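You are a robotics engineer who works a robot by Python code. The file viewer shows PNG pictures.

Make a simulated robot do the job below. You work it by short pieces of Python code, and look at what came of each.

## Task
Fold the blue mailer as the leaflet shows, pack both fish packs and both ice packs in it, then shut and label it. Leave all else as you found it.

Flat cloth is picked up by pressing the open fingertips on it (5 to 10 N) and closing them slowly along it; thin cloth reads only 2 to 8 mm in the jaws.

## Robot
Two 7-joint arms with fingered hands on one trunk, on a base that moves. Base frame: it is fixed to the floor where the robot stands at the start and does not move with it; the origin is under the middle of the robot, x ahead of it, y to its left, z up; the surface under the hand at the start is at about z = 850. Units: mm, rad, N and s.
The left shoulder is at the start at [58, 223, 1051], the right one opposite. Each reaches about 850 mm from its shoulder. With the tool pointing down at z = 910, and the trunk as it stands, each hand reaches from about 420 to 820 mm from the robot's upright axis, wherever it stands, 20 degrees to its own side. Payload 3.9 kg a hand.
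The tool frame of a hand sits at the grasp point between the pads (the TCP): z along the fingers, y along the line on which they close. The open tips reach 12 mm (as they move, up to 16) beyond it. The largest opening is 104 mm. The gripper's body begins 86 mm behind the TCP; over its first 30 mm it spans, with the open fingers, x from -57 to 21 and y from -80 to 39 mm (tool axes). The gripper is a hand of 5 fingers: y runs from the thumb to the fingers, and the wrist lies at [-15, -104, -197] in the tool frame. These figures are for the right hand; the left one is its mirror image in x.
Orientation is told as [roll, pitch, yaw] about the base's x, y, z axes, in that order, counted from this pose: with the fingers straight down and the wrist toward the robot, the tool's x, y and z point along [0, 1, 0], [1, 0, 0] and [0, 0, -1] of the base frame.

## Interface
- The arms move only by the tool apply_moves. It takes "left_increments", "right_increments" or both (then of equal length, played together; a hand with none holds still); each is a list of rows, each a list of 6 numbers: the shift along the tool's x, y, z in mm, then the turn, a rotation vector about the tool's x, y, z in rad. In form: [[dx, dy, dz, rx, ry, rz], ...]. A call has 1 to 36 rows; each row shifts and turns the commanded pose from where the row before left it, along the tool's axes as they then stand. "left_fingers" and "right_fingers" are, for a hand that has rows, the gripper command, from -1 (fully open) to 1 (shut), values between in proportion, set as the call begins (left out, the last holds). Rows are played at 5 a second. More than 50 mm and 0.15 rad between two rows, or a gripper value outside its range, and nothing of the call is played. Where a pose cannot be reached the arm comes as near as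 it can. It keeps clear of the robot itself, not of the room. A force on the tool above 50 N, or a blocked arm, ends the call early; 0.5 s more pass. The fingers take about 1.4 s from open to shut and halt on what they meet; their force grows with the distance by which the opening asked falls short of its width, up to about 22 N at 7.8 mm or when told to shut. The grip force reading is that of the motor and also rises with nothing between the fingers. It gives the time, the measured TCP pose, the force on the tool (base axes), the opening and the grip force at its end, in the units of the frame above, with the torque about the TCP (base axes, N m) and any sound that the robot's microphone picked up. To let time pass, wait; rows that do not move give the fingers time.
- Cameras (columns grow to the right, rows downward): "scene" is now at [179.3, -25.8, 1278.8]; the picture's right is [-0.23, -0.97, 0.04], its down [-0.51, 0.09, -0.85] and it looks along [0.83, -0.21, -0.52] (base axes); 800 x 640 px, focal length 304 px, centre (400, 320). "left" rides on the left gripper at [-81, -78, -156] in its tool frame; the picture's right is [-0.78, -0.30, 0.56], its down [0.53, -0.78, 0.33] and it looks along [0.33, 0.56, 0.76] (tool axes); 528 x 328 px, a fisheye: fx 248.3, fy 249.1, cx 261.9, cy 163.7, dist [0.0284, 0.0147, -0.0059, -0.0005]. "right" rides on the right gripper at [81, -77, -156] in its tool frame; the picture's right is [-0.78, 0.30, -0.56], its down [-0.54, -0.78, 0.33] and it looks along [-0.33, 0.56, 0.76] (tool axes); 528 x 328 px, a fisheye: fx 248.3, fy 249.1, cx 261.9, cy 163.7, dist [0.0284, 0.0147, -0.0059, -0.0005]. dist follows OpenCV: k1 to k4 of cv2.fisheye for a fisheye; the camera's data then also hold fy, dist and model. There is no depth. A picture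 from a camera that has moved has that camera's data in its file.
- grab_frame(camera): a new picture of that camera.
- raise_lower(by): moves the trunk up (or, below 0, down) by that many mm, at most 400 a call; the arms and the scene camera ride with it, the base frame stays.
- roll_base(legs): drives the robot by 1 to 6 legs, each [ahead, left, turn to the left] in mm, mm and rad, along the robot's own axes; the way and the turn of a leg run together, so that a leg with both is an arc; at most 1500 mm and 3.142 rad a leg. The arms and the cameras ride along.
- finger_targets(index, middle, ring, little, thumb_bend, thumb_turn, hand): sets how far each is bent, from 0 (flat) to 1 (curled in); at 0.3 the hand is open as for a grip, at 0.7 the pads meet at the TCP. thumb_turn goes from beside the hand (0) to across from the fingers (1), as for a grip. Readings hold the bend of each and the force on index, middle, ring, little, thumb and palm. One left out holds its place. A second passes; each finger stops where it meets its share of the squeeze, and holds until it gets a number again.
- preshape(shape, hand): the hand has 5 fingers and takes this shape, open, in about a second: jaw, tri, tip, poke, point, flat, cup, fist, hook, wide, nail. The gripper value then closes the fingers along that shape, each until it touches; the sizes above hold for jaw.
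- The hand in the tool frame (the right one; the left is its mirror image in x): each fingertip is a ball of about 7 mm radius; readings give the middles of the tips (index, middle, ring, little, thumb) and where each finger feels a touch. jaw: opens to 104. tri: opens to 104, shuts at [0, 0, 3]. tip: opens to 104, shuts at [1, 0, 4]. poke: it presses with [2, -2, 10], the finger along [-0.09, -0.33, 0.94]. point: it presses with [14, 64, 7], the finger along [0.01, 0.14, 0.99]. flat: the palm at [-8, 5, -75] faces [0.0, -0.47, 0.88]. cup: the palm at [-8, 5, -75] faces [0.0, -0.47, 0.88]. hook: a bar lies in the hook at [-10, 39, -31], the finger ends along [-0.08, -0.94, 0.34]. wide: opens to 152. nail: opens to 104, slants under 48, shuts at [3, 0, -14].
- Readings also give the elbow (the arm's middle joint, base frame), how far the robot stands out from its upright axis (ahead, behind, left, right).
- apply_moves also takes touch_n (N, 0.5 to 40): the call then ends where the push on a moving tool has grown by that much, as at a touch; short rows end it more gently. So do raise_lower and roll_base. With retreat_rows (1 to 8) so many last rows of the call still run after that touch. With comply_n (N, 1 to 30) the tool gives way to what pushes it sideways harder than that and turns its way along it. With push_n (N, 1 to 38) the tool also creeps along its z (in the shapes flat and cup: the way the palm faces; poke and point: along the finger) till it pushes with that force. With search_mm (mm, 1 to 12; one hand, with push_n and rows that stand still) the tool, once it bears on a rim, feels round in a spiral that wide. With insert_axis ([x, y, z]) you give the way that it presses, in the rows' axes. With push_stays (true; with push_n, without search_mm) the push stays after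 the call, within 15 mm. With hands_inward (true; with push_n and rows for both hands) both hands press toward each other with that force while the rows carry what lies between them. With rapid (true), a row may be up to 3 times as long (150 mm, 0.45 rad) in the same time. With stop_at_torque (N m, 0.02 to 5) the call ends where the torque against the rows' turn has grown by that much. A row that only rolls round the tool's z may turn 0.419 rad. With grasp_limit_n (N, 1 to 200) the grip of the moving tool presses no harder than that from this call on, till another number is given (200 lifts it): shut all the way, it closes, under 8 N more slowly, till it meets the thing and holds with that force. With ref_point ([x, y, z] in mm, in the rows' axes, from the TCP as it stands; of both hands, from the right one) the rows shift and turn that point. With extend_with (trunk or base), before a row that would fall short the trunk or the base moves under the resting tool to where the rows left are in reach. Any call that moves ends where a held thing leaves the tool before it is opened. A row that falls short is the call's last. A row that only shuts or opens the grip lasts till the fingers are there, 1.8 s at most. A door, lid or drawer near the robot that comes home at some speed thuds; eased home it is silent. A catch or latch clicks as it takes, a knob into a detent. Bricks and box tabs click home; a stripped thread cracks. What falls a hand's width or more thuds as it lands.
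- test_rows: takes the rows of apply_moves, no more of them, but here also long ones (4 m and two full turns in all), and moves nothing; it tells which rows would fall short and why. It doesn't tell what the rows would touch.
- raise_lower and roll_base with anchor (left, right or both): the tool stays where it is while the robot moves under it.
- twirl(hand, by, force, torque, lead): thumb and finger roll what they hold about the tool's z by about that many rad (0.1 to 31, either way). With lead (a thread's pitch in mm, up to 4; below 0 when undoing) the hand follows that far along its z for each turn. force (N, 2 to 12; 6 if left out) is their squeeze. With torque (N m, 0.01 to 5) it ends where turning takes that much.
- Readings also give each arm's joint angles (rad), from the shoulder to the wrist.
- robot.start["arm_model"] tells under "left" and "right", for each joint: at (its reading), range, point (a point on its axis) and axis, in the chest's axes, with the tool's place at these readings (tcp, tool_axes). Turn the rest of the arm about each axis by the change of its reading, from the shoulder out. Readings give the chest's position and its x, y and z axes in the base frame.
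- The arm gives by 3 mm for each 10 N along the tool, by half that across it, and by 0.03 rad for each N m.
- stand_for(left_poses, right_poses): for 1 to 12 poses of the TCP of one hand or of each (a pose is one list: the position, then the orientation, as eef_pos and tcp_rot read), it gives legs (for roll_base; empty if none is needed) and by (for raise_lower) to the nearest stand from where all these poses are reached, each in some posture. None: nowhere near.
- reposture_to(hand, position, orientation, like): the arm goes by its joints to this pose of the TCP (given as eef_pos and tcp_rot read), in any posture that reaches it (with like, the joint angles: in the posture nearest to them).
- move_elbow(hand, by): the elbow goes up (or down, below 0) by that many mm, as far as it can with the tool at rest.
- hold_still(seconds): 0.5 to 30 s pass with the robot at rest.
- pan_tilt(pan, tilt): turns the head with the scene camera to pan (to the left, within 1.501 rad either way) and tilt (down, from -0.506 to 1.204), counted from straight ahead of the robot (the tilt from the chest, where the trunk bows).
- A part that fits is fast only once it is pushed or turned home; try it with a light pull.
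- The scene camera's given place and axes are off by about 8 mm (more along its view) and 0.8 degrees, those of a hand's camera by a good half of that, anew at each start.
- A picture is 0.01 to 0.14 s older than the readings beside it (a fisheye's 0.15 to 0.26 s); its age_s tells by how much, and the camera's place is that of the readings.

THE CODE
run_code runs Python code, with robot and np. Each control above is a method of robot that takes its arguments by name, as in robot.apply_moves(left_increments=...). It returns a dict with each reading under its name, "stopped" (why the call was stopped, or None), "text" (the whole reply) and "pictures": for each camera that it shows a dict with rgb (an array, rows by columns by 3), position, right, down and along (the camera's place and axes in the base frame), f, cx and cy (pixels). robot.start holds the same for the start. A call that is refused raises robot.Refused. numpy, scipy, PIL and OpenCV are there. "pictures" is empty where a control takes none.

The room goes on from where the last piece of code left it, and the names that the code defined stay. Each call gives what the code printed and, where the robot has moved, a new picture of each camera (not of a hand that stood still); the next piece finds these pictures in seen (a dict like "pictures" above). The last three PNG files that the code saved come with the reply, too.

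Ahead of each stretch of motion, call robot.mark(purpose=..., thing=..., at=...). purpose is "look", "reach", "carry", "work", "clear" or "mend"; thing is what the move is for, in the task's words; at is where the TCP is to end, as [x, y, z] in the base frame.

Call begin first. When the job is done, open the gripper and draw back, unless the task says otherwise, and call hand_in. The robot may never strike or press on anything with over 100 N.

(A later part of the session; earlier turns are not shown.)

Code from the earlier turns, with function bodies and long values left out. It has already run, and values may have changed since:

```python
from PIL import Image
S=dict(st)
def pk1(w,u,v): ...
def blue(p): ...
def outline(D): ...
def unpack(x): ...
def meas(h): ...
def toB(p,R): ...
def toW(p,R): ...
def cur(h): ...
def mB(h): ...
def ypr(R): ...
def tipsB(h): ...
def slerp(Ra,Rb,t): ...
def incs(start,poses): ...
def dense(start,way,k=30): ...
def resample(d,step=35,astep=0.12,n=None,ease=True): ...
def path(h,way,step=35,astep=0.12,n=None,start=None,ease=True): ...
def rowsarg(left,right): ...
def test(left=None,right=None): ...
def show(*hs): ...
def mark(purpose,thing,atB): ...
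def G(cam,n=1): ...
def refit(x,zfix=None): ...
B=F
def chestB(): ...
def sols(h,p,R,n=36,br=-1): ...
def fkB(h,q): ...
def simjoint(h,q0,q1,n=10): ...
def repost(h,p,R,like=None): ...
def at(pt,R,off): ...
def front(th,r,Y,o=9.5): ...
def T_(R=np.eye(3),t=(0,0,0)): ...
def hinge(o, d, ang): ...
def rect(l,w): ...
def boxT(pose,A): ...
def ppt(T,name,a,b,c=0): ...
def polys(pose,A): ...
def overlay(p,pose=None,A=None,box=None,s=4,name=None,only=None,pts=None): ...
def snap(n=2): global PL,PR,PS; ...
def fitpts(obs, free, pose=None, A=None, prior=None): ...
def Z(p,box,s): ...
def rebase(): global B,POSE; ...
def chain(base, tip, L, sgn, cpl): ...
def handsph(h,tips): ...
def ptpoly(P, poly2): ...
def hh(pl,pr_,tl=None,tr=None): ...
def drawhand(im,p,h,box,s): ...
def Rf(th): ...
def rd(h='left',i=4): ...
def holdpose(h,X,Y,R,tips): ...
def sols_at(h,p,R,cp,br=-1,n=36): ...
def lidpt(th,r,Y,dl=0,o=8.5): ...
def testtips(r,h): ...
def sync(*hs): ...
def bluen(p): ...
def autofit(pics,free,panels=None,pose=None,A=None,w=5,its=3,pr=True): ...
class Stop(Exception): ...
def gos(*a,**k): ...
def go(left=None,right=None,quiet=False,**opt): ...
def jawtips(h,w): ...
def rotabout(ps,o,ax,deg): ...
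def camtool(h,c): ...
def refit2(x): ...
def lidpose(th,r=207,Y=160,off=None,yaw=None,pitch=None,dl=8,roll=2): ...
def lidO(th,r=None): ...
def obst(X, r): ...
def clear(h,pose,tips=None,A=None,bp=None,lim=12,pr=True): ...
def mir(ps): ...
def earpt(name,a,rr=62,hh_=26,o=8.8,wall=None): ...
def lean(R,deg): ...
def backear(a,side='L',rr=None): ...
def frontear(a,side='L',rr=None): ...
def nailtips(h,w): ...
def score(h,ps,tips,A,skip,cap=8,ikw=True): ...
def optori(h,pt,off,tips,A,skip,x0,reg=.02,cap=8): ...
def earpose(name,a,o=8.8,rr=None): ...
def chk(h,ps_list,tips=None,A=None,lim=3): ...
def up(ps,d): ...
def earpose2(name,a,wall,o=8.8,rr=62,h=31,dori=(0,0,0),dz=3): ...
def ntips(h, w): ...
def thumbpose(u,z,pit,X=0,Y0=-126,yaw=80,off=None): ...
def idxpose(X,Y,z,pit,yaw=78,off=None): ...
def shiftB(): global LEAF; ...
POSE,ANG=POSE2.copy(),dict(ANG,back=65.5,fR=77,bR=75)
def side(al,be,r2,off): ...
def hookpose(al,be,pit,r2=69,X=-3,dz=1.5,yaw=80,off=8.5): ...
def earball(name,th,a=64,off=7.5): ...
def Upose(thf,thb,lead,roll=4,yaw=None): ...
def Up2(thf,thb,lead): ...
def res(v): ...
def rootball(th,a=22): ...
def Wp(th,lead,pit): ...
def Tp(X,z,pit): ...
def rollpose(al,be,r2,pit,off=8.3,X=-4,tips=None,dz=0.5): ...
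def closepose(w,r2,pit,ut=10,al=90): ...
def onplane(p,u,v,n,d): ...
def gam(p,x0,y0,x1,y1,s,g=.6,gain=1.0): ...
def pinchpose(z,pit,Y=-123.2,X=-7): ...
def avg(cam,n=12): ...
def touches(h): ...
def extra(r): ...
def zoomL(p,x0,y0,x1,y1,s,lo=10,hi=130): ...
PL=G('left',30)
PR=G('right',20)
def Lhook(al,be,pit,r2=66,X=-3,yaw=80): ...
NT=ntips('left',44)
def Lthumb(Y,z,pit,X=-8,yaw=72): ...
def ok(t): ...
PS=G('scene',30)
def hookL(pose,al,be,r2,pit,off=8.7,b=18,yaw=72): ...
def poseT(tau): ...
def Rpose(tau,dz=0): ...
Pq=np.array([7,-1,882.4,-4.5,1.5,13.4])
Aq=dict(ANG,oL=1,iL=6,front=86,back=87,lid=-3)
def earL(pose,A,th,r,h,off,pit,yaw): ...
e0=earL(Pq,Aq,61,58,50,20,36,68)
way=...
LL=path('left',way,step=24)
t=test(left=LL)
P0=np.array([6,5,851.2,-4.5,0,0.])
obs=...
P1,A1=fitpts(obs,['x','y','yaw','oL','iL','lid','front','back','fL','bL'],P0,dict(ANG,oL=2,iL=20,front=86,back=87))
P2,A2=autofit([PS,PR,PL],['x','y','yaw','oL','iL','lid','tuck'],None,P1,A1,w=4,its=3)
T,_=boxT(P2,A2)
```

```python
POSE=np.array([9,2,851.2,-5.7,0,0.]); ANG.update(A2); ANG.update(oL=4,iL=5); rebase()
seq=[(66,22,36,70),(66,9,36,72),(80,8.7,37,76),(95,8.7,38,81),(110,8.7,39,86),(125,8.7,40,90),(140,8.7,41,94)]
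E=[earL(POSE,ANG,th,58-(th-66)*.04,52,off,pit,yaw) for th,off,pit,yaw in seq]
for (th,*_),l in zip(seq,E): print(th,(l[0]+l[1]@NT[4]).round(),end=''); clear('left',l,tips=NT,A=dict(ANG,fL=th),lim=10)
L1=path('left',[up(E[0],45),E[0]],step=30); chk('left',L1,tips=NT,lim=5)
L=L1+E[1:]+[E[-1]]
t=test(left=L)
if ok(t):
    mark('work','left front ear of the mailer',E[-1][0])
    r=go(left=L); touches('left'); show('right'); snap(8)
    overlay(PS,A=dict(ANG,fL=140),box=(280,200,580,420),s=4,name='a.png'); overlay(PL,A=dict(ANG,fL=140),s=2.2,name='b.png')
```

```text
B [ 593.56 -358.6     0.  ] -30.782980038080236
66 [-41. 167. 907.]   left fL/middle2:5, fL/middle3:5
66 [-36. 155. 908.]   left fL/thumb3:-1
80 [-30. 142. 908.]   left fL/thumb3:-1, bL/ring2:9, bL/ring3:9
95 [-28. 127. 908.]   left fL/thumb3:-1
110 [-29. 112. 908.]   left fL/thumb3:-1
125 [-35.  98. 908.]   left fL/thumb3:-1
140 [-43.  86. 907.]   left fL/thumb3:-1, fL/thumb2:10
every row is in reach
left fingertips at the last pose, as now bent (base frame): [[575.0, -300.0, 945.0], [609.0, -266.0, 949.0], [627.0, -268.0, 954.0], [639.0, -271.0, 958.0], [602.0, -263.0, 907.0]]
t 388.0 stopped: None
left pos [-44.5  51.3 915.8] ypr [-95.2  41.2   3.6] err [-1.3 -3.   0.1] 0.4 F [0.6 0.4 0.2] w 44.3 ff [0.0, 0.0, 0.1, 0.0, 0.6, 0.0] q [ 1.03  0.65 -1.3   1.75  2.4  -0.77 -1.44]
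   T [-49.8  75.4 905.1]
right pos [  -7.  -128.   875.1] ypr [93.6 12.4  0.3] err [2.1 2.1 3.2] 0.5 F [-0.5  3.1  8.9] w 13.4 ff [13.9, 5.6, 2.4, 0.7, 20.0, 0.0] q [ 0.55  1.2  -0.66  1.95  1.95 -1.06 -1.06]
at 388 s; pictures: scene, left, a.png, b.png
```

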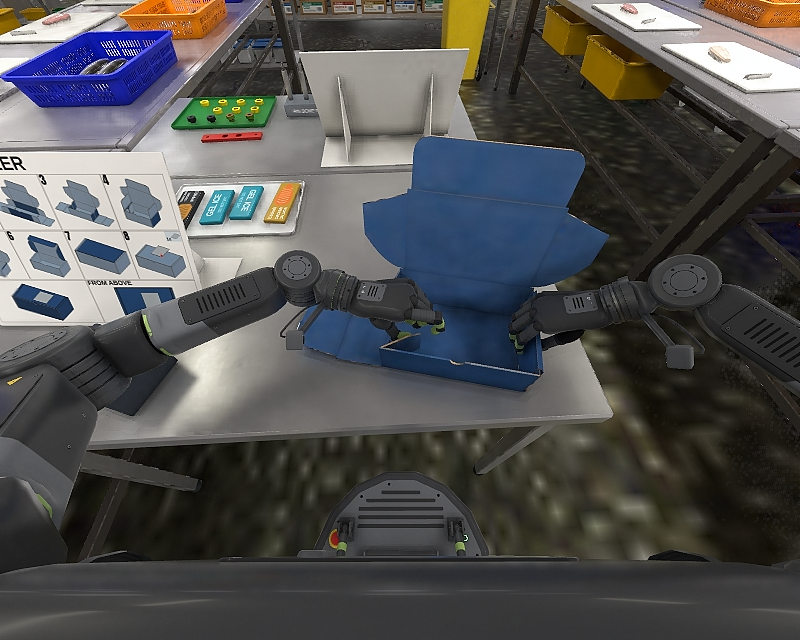

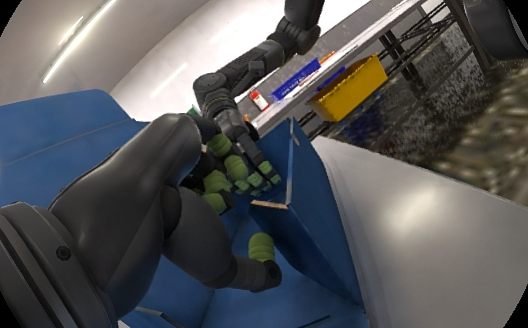

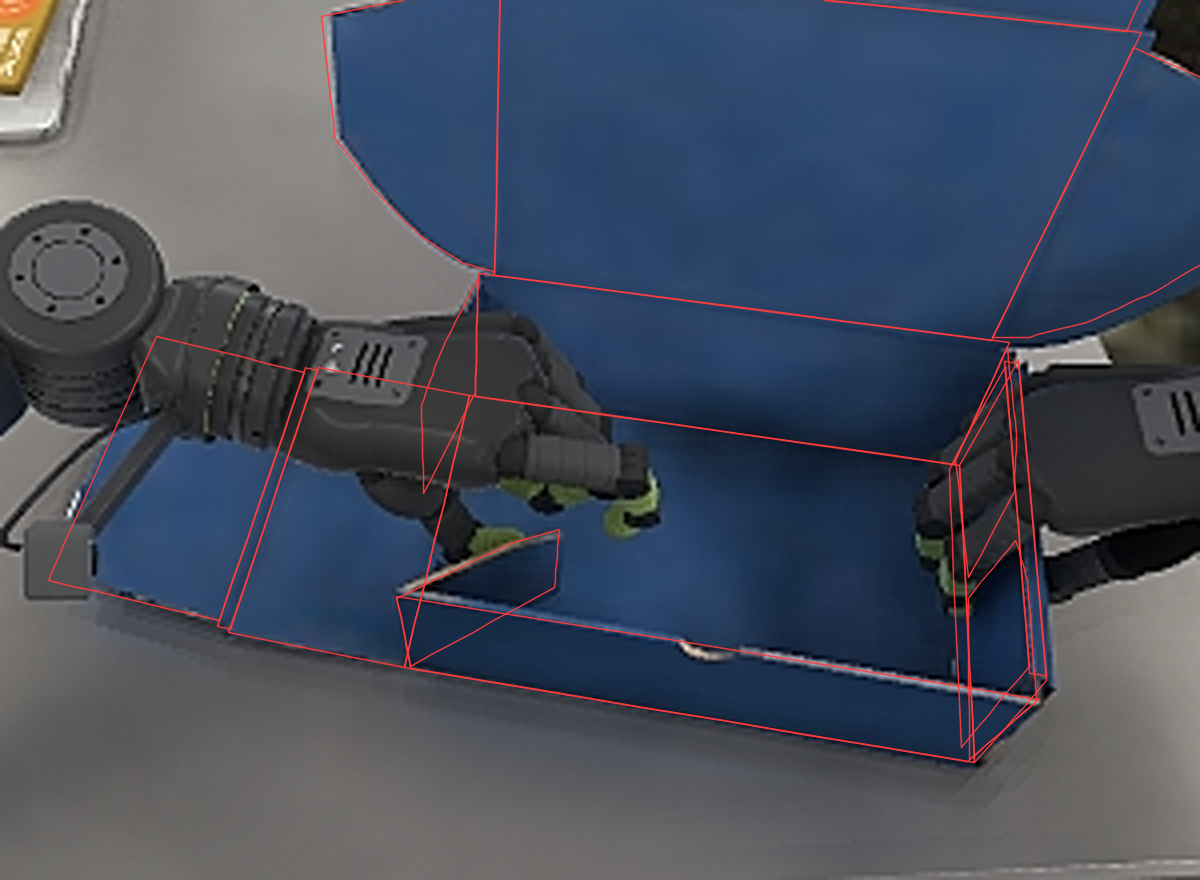

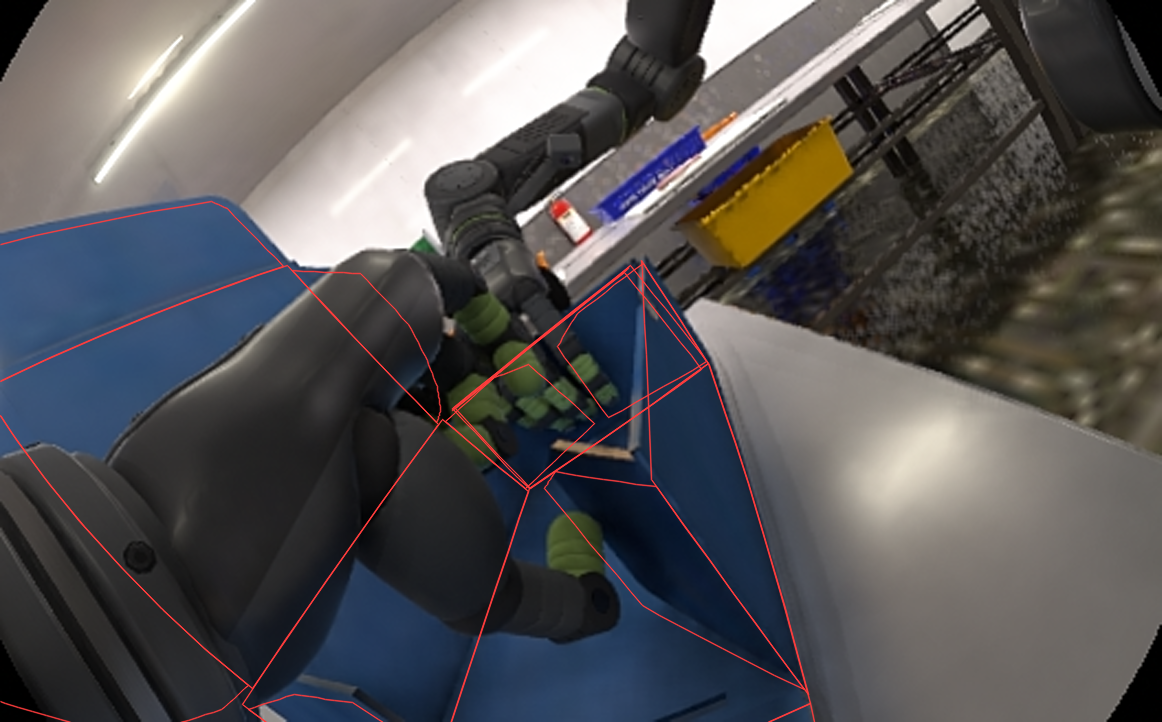

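```python
w=[earL(POSE,ANG,118,56,58,9,40,88),earL(POSE,ANG,95,56,66,14,38,82),Lthumb(185,935,35,X=-25,yaw=76),Lthumb(270,925,33,X=-25,yaw=72),Lthumb(322,895,32,X=-25,yaw=70)]
L=path('left',w,step=36)
for i,l in enumerate(L):
    o=clear('left',l,tips=NT,A=dict(ANG,fL=130 if i<1 else 112 if i<2 else 98),lim=8,pr=False); print(i,(l[0]+l[1]@NT[4]).round(),{k:round(v) for k,v in o.items()})
clear('left',Lthumb(305,866,32,X=-25,yaw=70),tips=NT,lim=30)
t=test(left=L)
if ok(t):
    mark('reach','left side panel of the mailer',L[-1][0])
    r=go(left=L); print(B.l(np.array(S['left_elbow'])).round()); snap(8)
    P2,A2=autofit([PS,PR,PL],['x','y','z','yaw','roll','oL','iL','lid','tuck'],None,POSE,dict(ANG,fL=95),w=5,its=3)
    T,_=boxT(P2,A2); print('end',ppt(T,'iL',80,25).round(1))
    overlay(PS,P2,A2,box=(240,200,580,420),s=3.6,name='a.png'); overlay(PL,P2,A2,box=(150,40,450,280),s=4,name='b.png')
```

```text
0 [-37.  96. 911.] {('fL', 'thumb3'): 0}
1 [-31. 120. 918.] {('fL', 'thumb3'): 8}
2 [-28. 150. 927.] {}
3 [-25. 182. 934.] {}
4 [-25. 215. 931.] {}
5 [-25. 248. 928.] {}
6 [-25. 279. 920.] {}
7 [-25. 308. 903.] {('leaflet', 'wrist'): 17}
8 [-25. 322. 895.] {('leaflet', 'wrist'): 12}
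   left table/thumb2:-1, table/thumb3:-1, leaflet/wrist:0, iL/thumb3:3, iL/middle2:16, iL/middle3:16, iL/ring2:17, iL/ring3:17, iL/index3:22
every row is in reach
left fingertips at the last pose, as now bent (base frame): [[731.0, -121.0, 923.0], [753.0, -79.0, 933.0], [771.0, -76.0, 936.0], [784.0, -76.0, 937.0], [737.0, -69.0, 894.0]]
t 390.3 stopped: None
left pos [-13.1 291.2 896.2] ypr [-66.8  30.3 -12. ] err [-0.2  0.3 -1.1] 0.5 F [ 0.5 -0.1  1.5] w 44.4 ff [0.0, 0.1, 0.0, 0.0, 0.0, 0.0] q [ 1.07  1.06 -1.27  1.56  2.54 -1.01 -1.36]
[-326.  552. 1071.]
autofit 214 med 0.48 {'x': -0.7, 'y': -2.2, 'z': 851.2, 'yaw': 0.1, 'roll': -0.1, 'oL': 5.4, 'iL': 4.3, 'lid': 5.4, 'tuck': -9.7}
end [-26.  290.3 872.6]
at 390 s; pictures: scene, left, a.png, b.png
```

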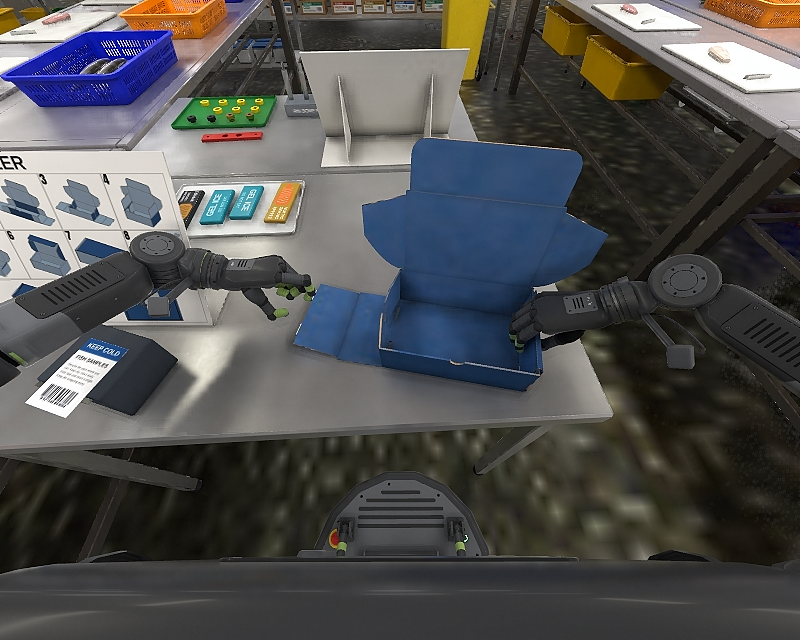

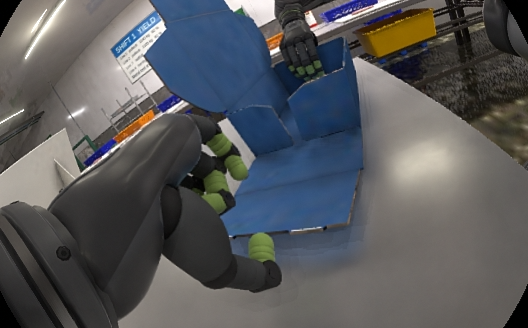

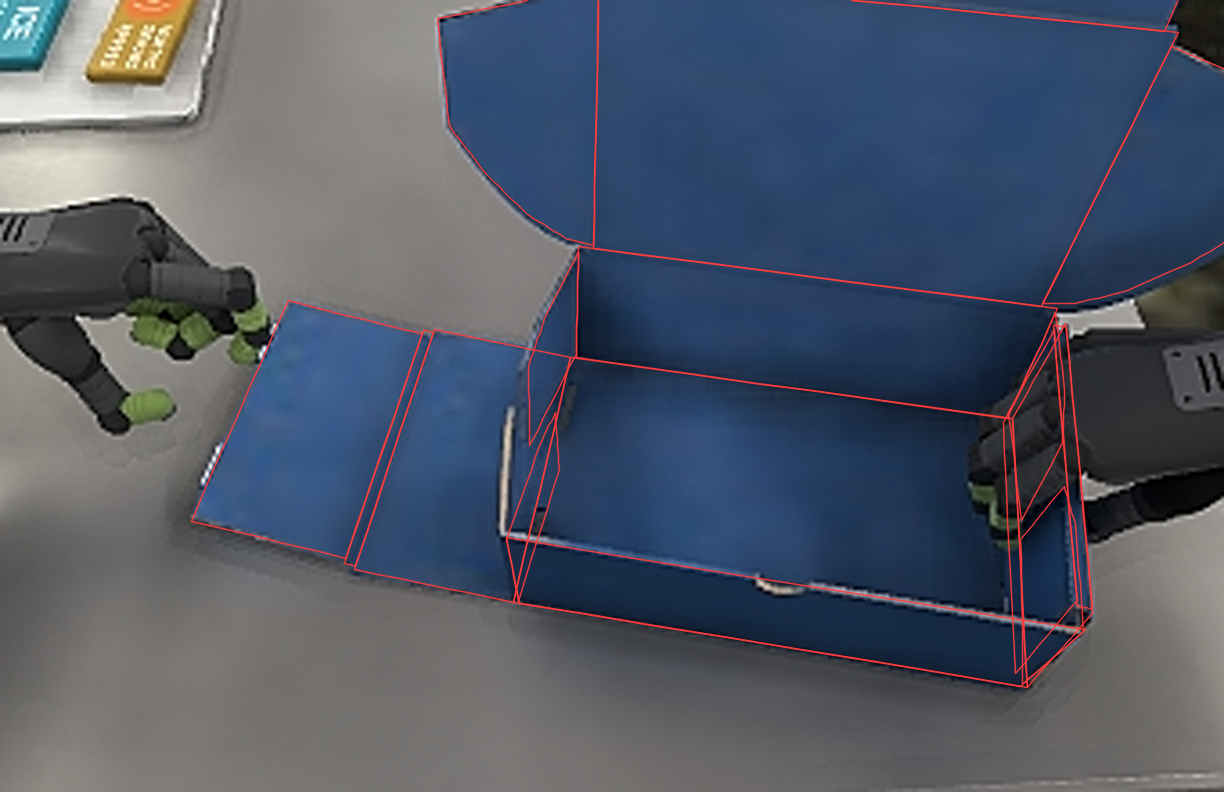

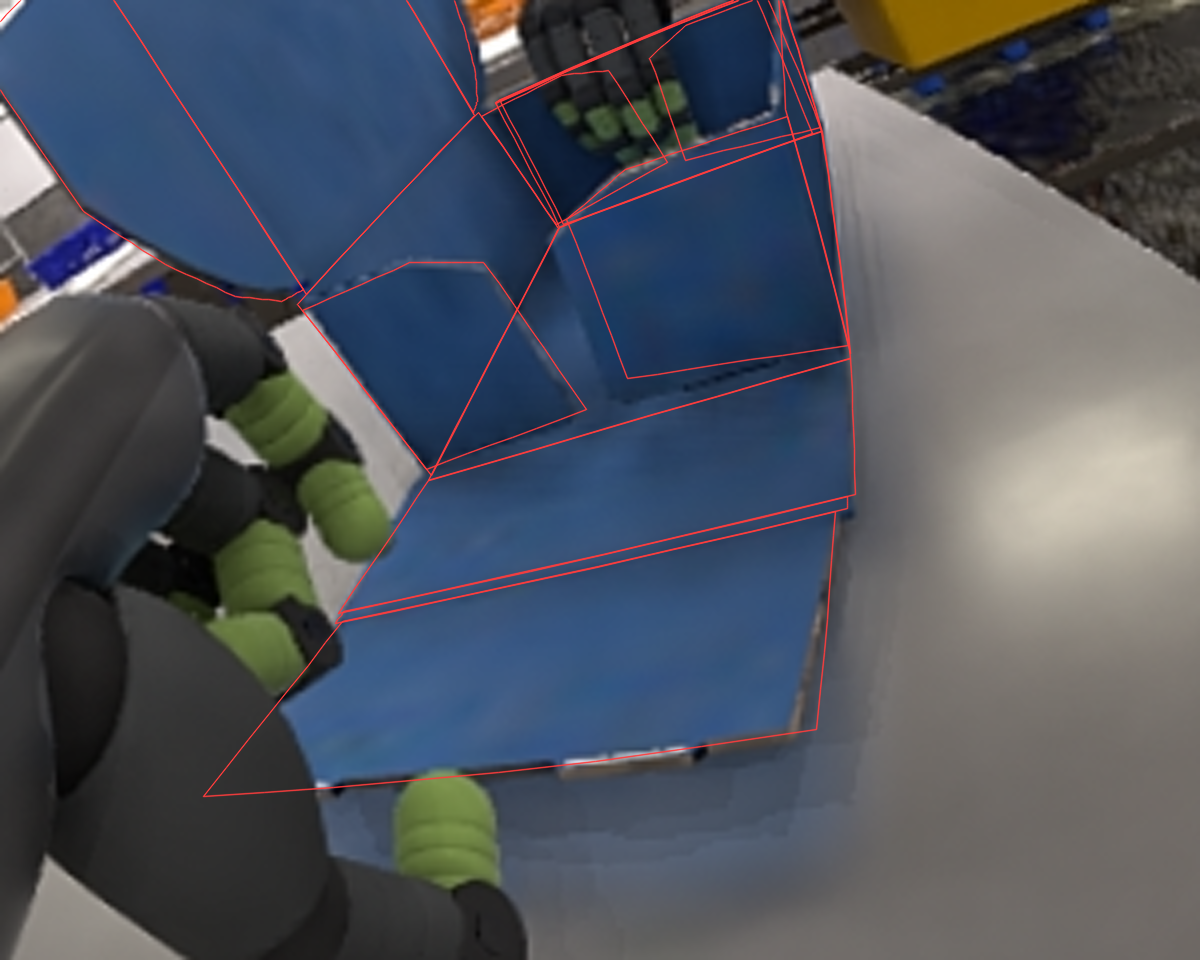

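```python
POSE=np.array([-.7,-2.2,851.2,0,0,0.]); ANG.update(oL=5.4,iL=4.3,fL=82,lid=5,tuck=-5)
cR=cur('right'); print(cR[0].round(1),ypr(cR[1]).round(1))
def Rp(tau,dp,dz): 
    ps=rotabout(cR,cR[0]+[0,2,0],(1,0,0),dp); return up(rotabout(ps,(0,-128.5,850),(1,0,0),tau),dz)
tR=Rp(5.5,3.5,1)
Rr=path('right',[tR],n=4); t=test(right=Rr)
if ok(t):
    mark('work','mailer, tilted for the left side panel',tR[0])
    r=go(right=Rr); show('left'); snap(8)
    def poseT(tau): return np.array([-.7,-128.2+126*np.cos(np.radians(tau)),851.2+126*np.sin(np.radians(tau)),0,0,tau])
    best=None
    for tau in (3,5.5,8):
        P2,A2=autofit([PS,PR,PL],['x','y','z','yaw','roll','oL','lid'],None,poseT(tau),ANG,w=6,its=4)
    P2,A2=autofit([PS,PR,PL],['x','y','z','yaw','roll','oL','lid'],None,poseT(5.5),ANG,w=6,its=4)
    T,_=boxT(P2,A2); print('end',ppt(T,'iL',80,25).round(1))
    overlay(PS,P2,A2,box=(240,120,620,420),s=3.2,name='a.png'); overlay(PL,P2,A2,box=(150,40,450,300),s=4,name='b.png')
```

```text
[  -9.1 -130.1  871.9] [93.7 12.   0.4]
every row is in reach
right fingertips at the last pose, as now bent (base frame): [[522.0, -453.0, 875.0], [535.0, -461.0, 875.0], [549.0, -469.0, 878.0], [560.0, -478.0, 889.0], [517.0, -471.0, 870.0]]
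t 391.4 stopped: None
right pos [  -8.6 -129.8  875.6] ypr [94.2 20.7 -0.3] err [-0.4  1.4  3. ] 0.4 F [-0.6 -1.3  5.3] w 13.4 ff [11.8, 5.7, 2.0, 1.1, 20.9, 0.0] q [ 0.44  1.21 -0.59  1.89  2.14 -1.03 -1.27]
left pos [-13.1 290.7 896.5] ypr [-66.8  30.  -12. ] err [-0.2 -0.3 -0.8] 0.1 F [ 0.1  0.3 -0.2] w 44.4 ff [0.1, 0.0, 0.0, 0.0, 0.0, 0.1] q [ 1.07  1.06 -1.27  1.56  2.54 -1.01 -1.36]
autofit 172 med 0.58 {'x': 0.8, 'y': -1.4, 'z': 867.2, 'yaw': -0.2, 'roll': 7.2, 'oL': -20.4, 'lid': 5.1}
autofit 191 med 0.53 {'x': 0.9, 'y': -1.7, 'z': 866.9, 'yaw': -0.2, 'roll': 7.2, 'oL': 4.4, 'lid': 5.2}
autofit 192 med 0.54 {'x': 0.9, 'y': -1.6, 'z': 866.8, 'yaw': -0.2, 'roll': 7.2, 'oL': 4.2, 'lid': 5.2}
autofit 191 med 0.53 {'x': 0.9, 'y': -1.7, 'z': 866.9, 'yaw': -0.2, 'roll': 7.2, 'oL': 4.4, 'lid': 5.2}
end [-23.  286.6 922.2]
at 391 s; pictures: scene, right, a.png, b.png
```

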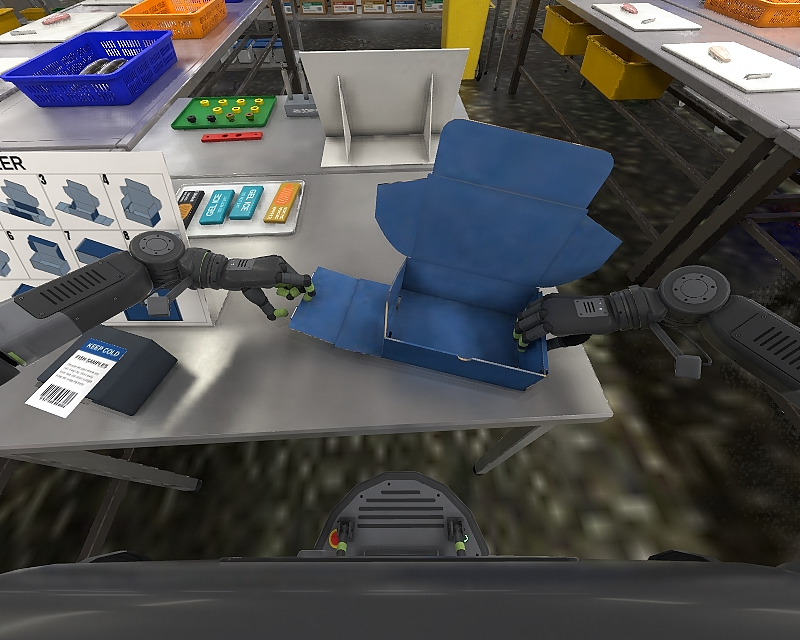

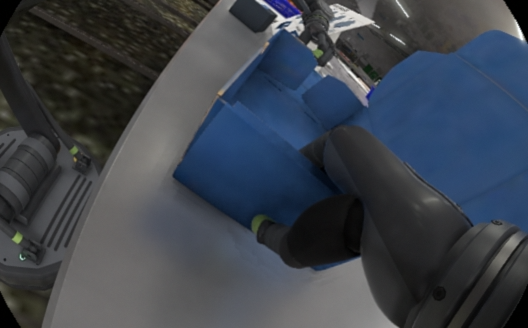

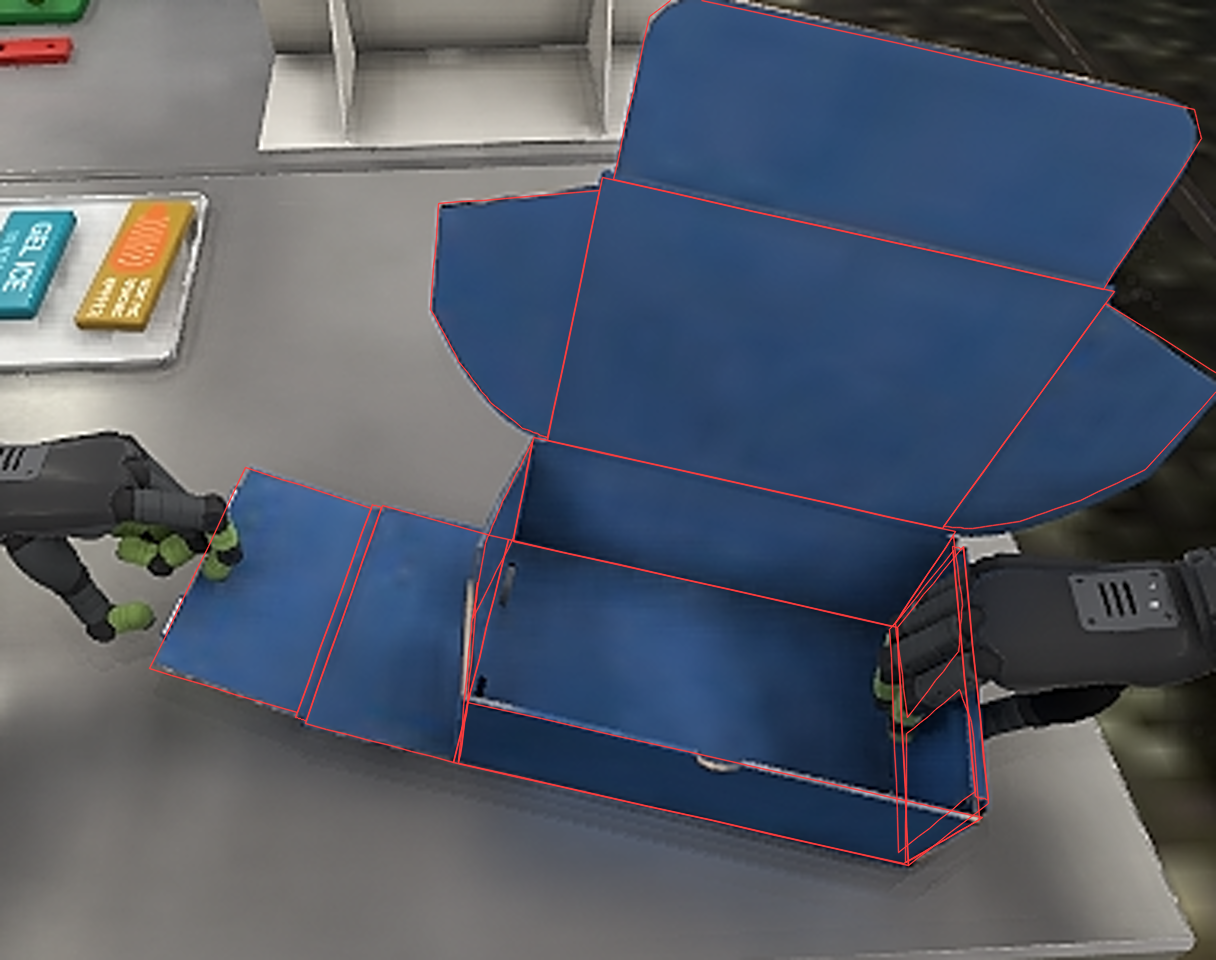

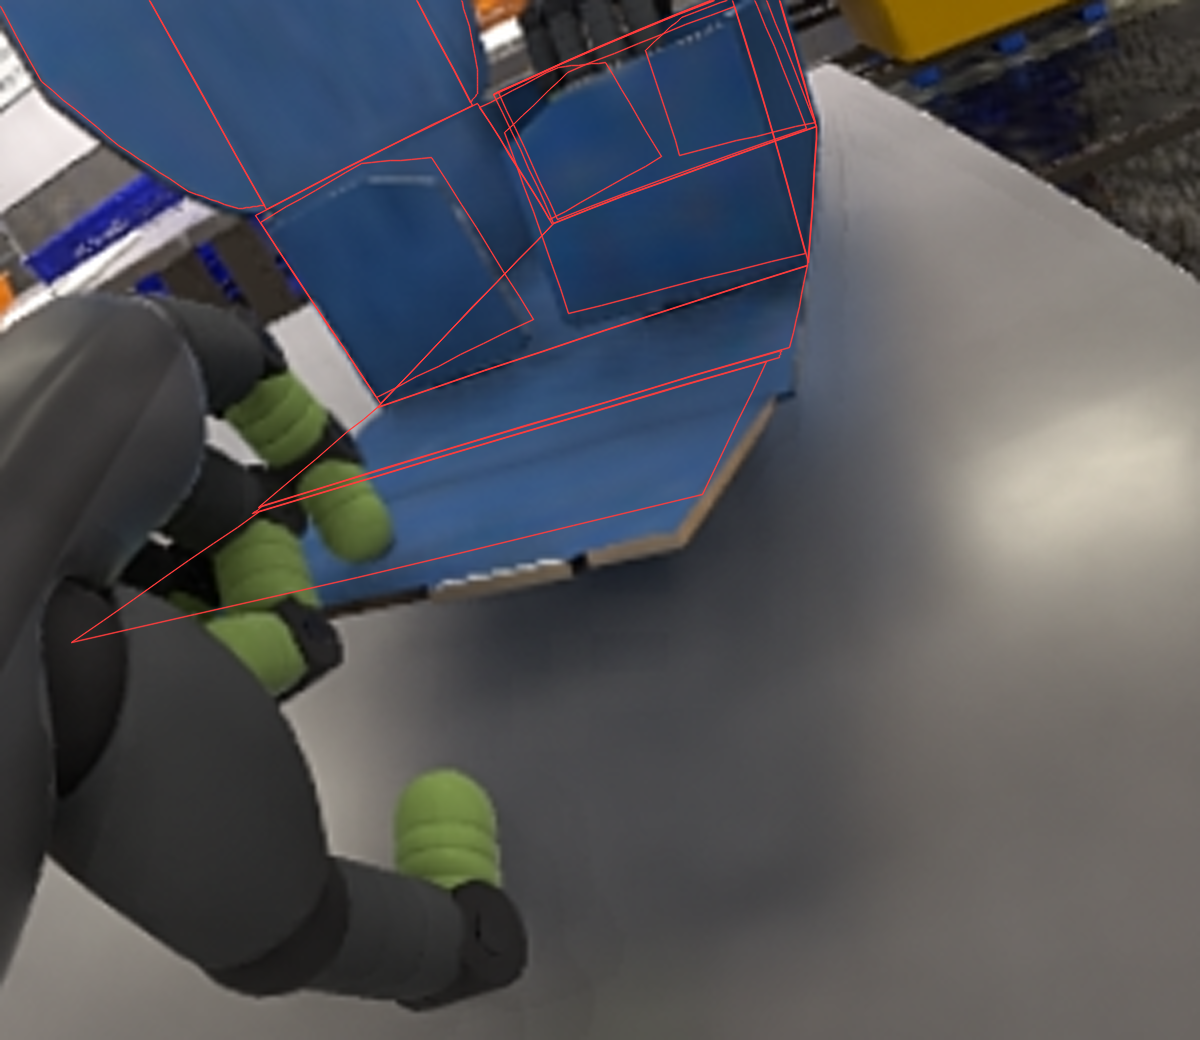

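```python
sch=[(6,6,6,64,32),(3.5,15,12,64,32),(1,26,20,64,32),(0,36,27,63,31),(0,45,30,62,30)]
Lh=[hookL(poseT(ta),al,be,r2,pit,b=22,yaw=70) for ta,al,be,r2,pit in sch]
L=path('left',[Lthumb(290,896,32,X=-24,yaw=70),Lthumb(271,899,32,X=-23,yaw=70)],n=3)+Lh
Rr=[tR]*3+[Rp(4.5,3.5,.5),Rp(2,3,0),Rp(0,1,-1),Rp(0,-3,-1),Rp(0,-5,-1)]
print([(l[0]+l[1]@NT[4]).round() for l in L])
t=test(left=L,right=Rr)
if ok(t):
    mark('work','left side wall of the mailer',L[-1][0])
    r=go(left=L,right=Rr); touches('left'); snap(8)
    P2,A2=autofit([PS,PR,PL],['x','y','z','yaw','roll','oL','iL','lid'],None,poseT(1),dict(ANG,oL=45,iL=28),w=7,its=4)
    overlay(PS,P2,A2,box=(240,120,620,420),s=3.2,name='a.png'); overlay(PL,P2,A2,s=2.2,name='b.png')
```

```text
[array([-25., 309., 895.]), array([-24., 284., 897.]), array([-23., 271., 899.]), array([-23., 272., 908.]), array([-23., 266., 920.]), array([-23., 252., 937.]), array([-23., 230., 956.]), array([-23., 209., 972.])]
every row is in reach
left fingertips at the last pose, as now bent (base frame): [[675.0, -219.0, 999.0], [697.0, -179.0, 1010.0], [715.0, -176.0, 1013.0], [727.0, -175.0, 1015.0], [682.0, -167.0, 972.0]]
right fingertips at the last pose, as now bent (base frame): [[520.0, -453.0, 871.0], [533.0, -460.0, 871.0], [548.0, -467.0, 873.0], [561.0, -475.0, 884.0], [515.0, -472.0, 869.0]]
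t 393.5 stopped: None
left pos [-11.3 177.4 974.9] ypr [-67.5  27.8 -10.9] err [-0.7 -0.7  1.7] 0.4 F [-0.1  3.8 -0.5] w 44.8 ff [0.0, 0.1, 0.0, 4.0, 6.4, 0.0] q [ 1.33  0.96 -1.4   1.84  2.34 -0.76 -0.91]
right pos [  -9.1 -129.6  877.2] ypr [93.2  7.   0.7] err [1.  1.5 6.1] 0.4 F [ 0.9 -1.8  7.5] w 12.9 ff [12.6, 4.0, 0.4, 0.0, 17.0, 0.0] q [ 0.62  1.18 -0.69  1.98  1.84 -1.12 -0.94]
   l [  19.2  224.3 1012.7]   T [-22.9 206.1 976.7]
autofit 192 med 0.5 {'x': 0.5, 'y': -4.0, 'z': 865.7, 'yaw': -0.5, 'roll': 6.7, 'oL': 45.7, 'iL': -3.0, 'lid': 4.8}
at 394 s; pictures: scene, right, left, a.png, b.png
```

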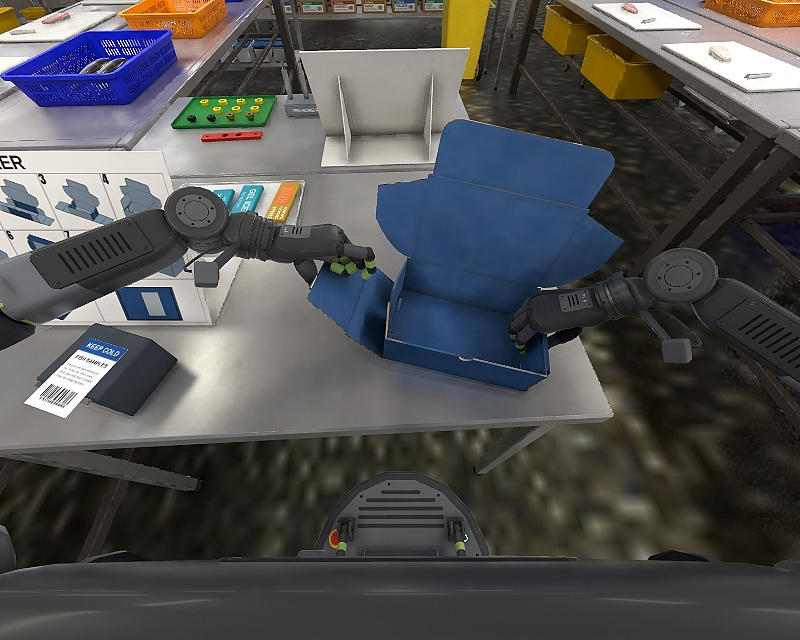

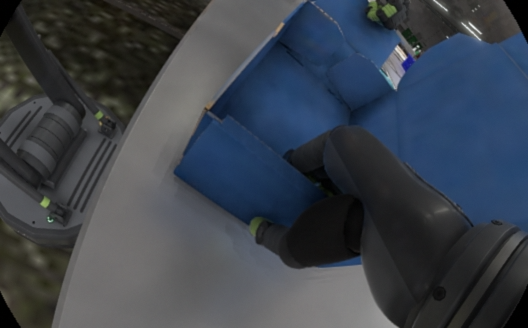

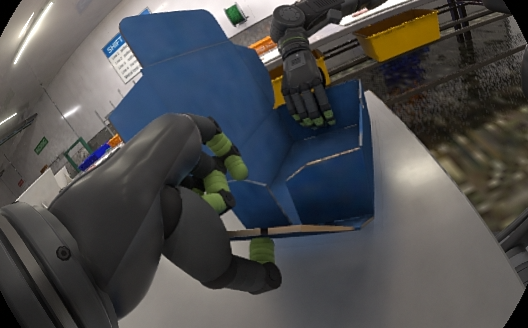

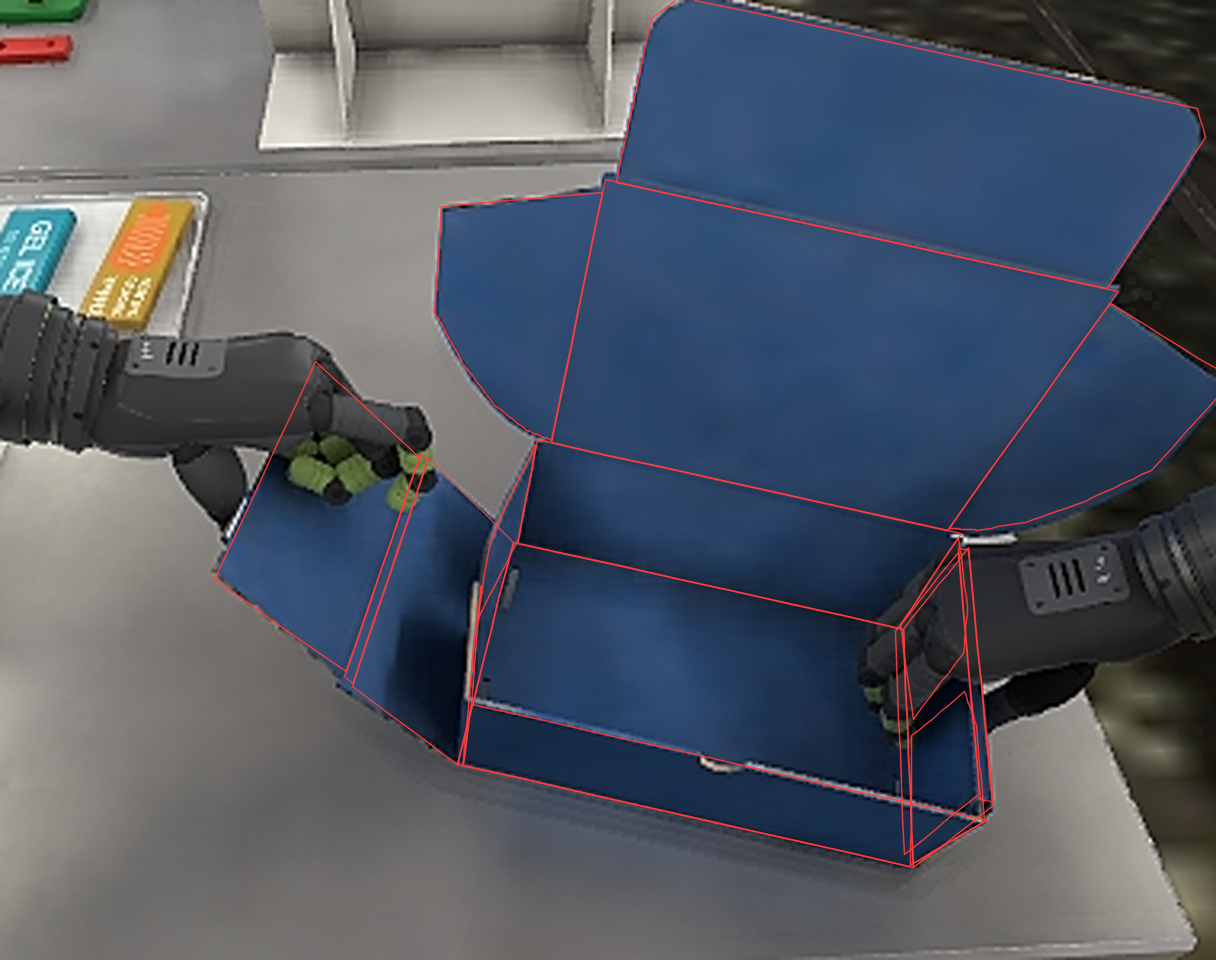

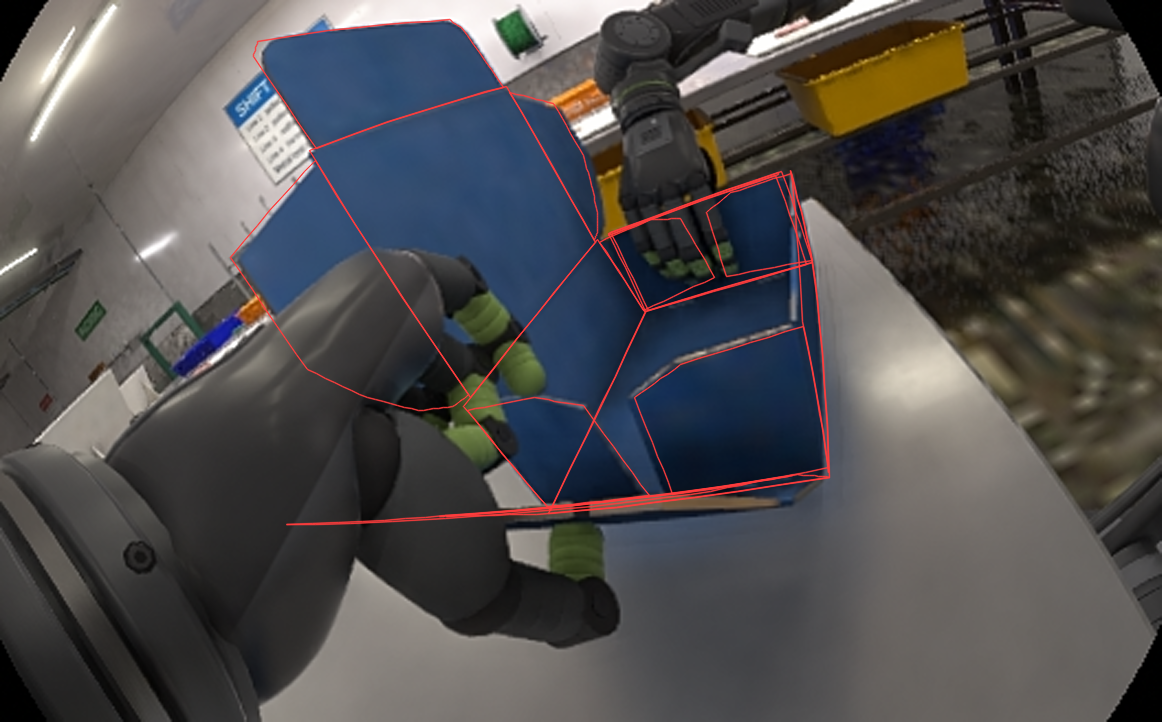

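```python
obs=[(PS,240+216/3.2,120+577/3.2,'iL',80,75),(PS,240+338/3.2,120+686/3.2,'oL',82,80),(PL,778/2.2,502/2.2,'iL',80,75),(PL,793/2.2,503/2.2,'oL',82,80)]
P3,A3=fitpts(obs,['oL','iL'],P2,A2)
T,_=boxT(P3,A3); th=tipsB('left')[4]; print('thumb in panel',((th-T['iL'][:3,3])@T['iL'][:3,:3]).round(1)); clear('left',mB('left'),A=A3,bp=P3)
def poseT(tau): return np.array([0,-129+126*np.cos(np.radians(tau)),851.2+126*np.sin(np.radians(tau)),-.3,0,tau])
sch=[(5.5,50,8,48,23),(4,60,7,47,16),(2.5,70,6,47,9),(1,80,4,47,3),(0,87,3,47,-2),(0,90,3,47,-4)]
L=[hookL(poseT(ta),al,be,r2,pit,b=22,yaw=70) for ta,al,be,r2,pit in sch]
for (ta,al,be,r2,pit),l in zip(sch,L):
    print(al,(l[0]+l[1]@NT[4]).round(),end=''); clear('left',l,A=dict(ANG,oL=al,iL=be,fL=max(82,al),bL=max(81,al)),bp=poseT(ta),lim=8)
t=test(left=L)
```

```text
{'oL': 37.0, 'iL': 13.0} res [ 1.7  2.  38.2  4.8]
thumb in panel [41.2 25.1 -3.3]
   left iL/thenar:-7, iL/thumb3:-7, iL/little3:2, iL/thumb2:4, iL/little2:4, iL/ring3:4, iL/ring2:8
50 [-21. 201. 987.]   left iL/little2:-3, iL/little3:-3, iL/ring3:-1, iL/thumb3:-0, iL/ring2:1, iL/thenar:3, iL/middle3:6
60 [-21. 184. 990.]   left iL/little2:-3, iL/little3:-3, iL/ring3:-1, iL/thumb3:-0, iL/ring2:1, iL/thenar:2, iL/middle3:6
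70 [-21. 167. 991.]   left iL/little2:-3, iL/little3:-3, iL/ring3:-1, iL/thumb3:-0, iL/ring2:1, iL/thenar:3, iL/middle3:5
80 [-21. 149. 989.]   left iL/little2:-4, iL/little3:-4, iL/ring3:-2, iL/thumb3:-0, iL/ring2:0, iL/thenar:3, iL/middle3:5
87 [-21. 136. 986.]   left iL/little2:-4, iL/little3:-4, iL/ring3:-2, iL/thumb3:-0, iL/ring2:0, iL/thenar:3, iL/middle3:5
90 [-21. 129. 987.]   left iL/little2:-4, iL/little3:-4, iL/ring3:-2, iL/thumb3:-0, iL/ring2:0, iL/thenar:3, iL/middle3:5
every row is in reach
left fingertips at the last pose, as now bent (base frame): [[631.0, -295.0, 982.0], [646.0, -266.0, 1017.0], [662.0, -267.0, 1027.0], [673.0, -268.0, 1033.0], [642.0, -236.0, 987.0]]
at 394 s; pictures: scene
```

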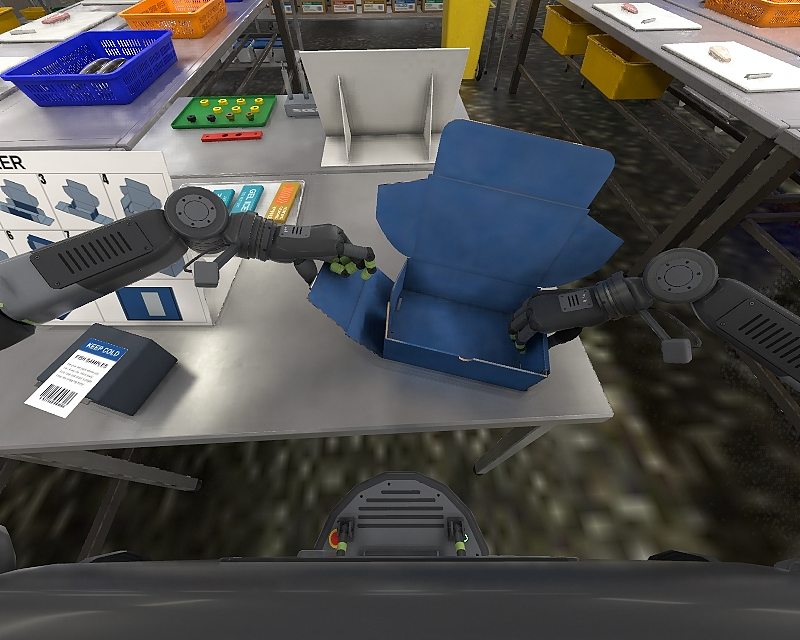

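```python
sch=[(5.5,50,8,44,20),(4,60,7,44,12),(2.5,70,6,44,5),(1,80,5,44,-2),(0,87,4,44,-7),(0,90,4,44,-9)]
L=[hookL(poseT(ta),al,be,r2,pit,b=22,yaw=70) for ta,al,be,r2,pit in sch]
t=test(left=L)
if ok(t):
    mark('work','left side wall of the mailer',L[-1][0])
    r=go(left=L,touch_n=10); touches('left'); show('right'); snap(8)
    P2,A2=autofit([PS,PR,PL],['x','y','z','yaw','roll','oL','iL','lid'],None,poseT(1),dict(ANG,oL=86,iL=5,fL=88,bL=88),w=7,its=4)
    overlay(PS,P2,A2,box=(240,120,620,420),s=3.2,name='a.png'); overlay(PR,P2,A2,s=2.2,name='b.png')
```

```text
every row is in reach
left fingertips at the last pose, as now bent (base frame): [[631.0, -295.0, 974.0], [644.0, -269.0, 1012.0], [660.0, -270.0, 1022.0], [670.0, -272.0, 1029.0], [642.0, -237.0, 984.0]]
Traceback (most recent call last):
  File "code157", line 6, in <module>
    r=go(left=L,touch_n=10); touches('left'); show('right'); snap(8)
  File "code40", line 3, in go
    kw,fin=rowsarg(left,right); r=upd(robot.apply_moves(**kw,**opt))
                                      ~~~~~~~~~~~~~~~~~^^^^^^^^^^^^
Refused: row 1 steps farther than a row can; nothing moved
at 394 s; pictures: scene
```

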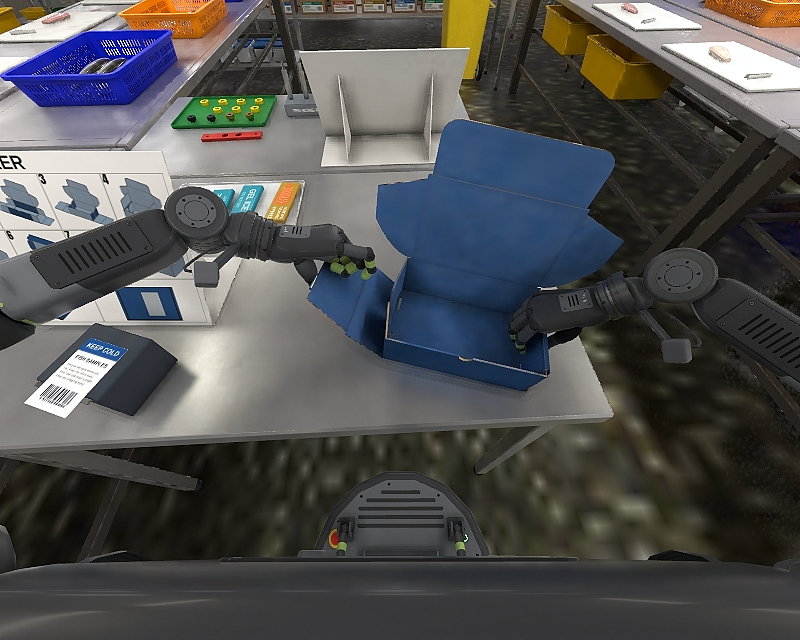

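```python
L=path('left',L,step=20,astep=.11,ease=False)
t=test(left=L)
if ok(t):
    r=go(left=L,touch_n=10); touches('left'); show('right'); snap(8)
    P2,A2=autofit([PS,PR,PL],['x','y','z','yaw','roll','oL','iL','lid'],None,poseT(1),dict(ANG,oL=86,iL=5,fL=88,bL=88),w=7,its=4)
    overlay(PS,P2,A2,box=(240,120,620,420),s=3.2,name='a.png'); overlay(PR,P2,A2,s=2.2,name='b.png')
```

```text
every row is in reach
left fingertips at the last pose, as now bent (base frame): [[631.0, -295.0, 974.0], [644.0, -269.0, 1012.0], [660.0, -271.0, 1022.0], [670.0, -272.0, 1029.0], [642.0, -237.0, 984.0]]
t 397.1 stopped: None
left pos [ -7.6 104.7 964.9] ypr [-69.9  -8.3   3.6] err [ 1.5  1.1 -0.2] 0.5 F [-1.   2.1 -0.2] w 44.3 ff [0.0, 0.0, 0.0, 3.6, 5.1, 0.1] q [ 1.84  0.5  -1.77  1.89  1.69 -0.92 -0.05]
   l [  23.9  119.3 1023.7]   T [-18.7 124.5 984.5]
right pos [  -9.7 -129.5  876.3] ypr [93.3  7.   0.6] err [0.5 1.6 5.2] 0.3 F [1.7 1.3 8.5] w 12.4 ff [12.7, 4.3, 1.2, 0.0, 17.9, 0.0] q [ 0.64  1.19 -0.72  1.98  1.85 -1.11 -0.94]
autofit 66 med 0.34 {'x': 3.6, 'y': -7.5, 'z': 850.3, 'yaw': -0.7, 'roll': 0.8, 'oL': 91.0, 'iL': -5.8, 'lid': 1.5}
at 397 s; pictures: scene, left, a.png, b.png
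```

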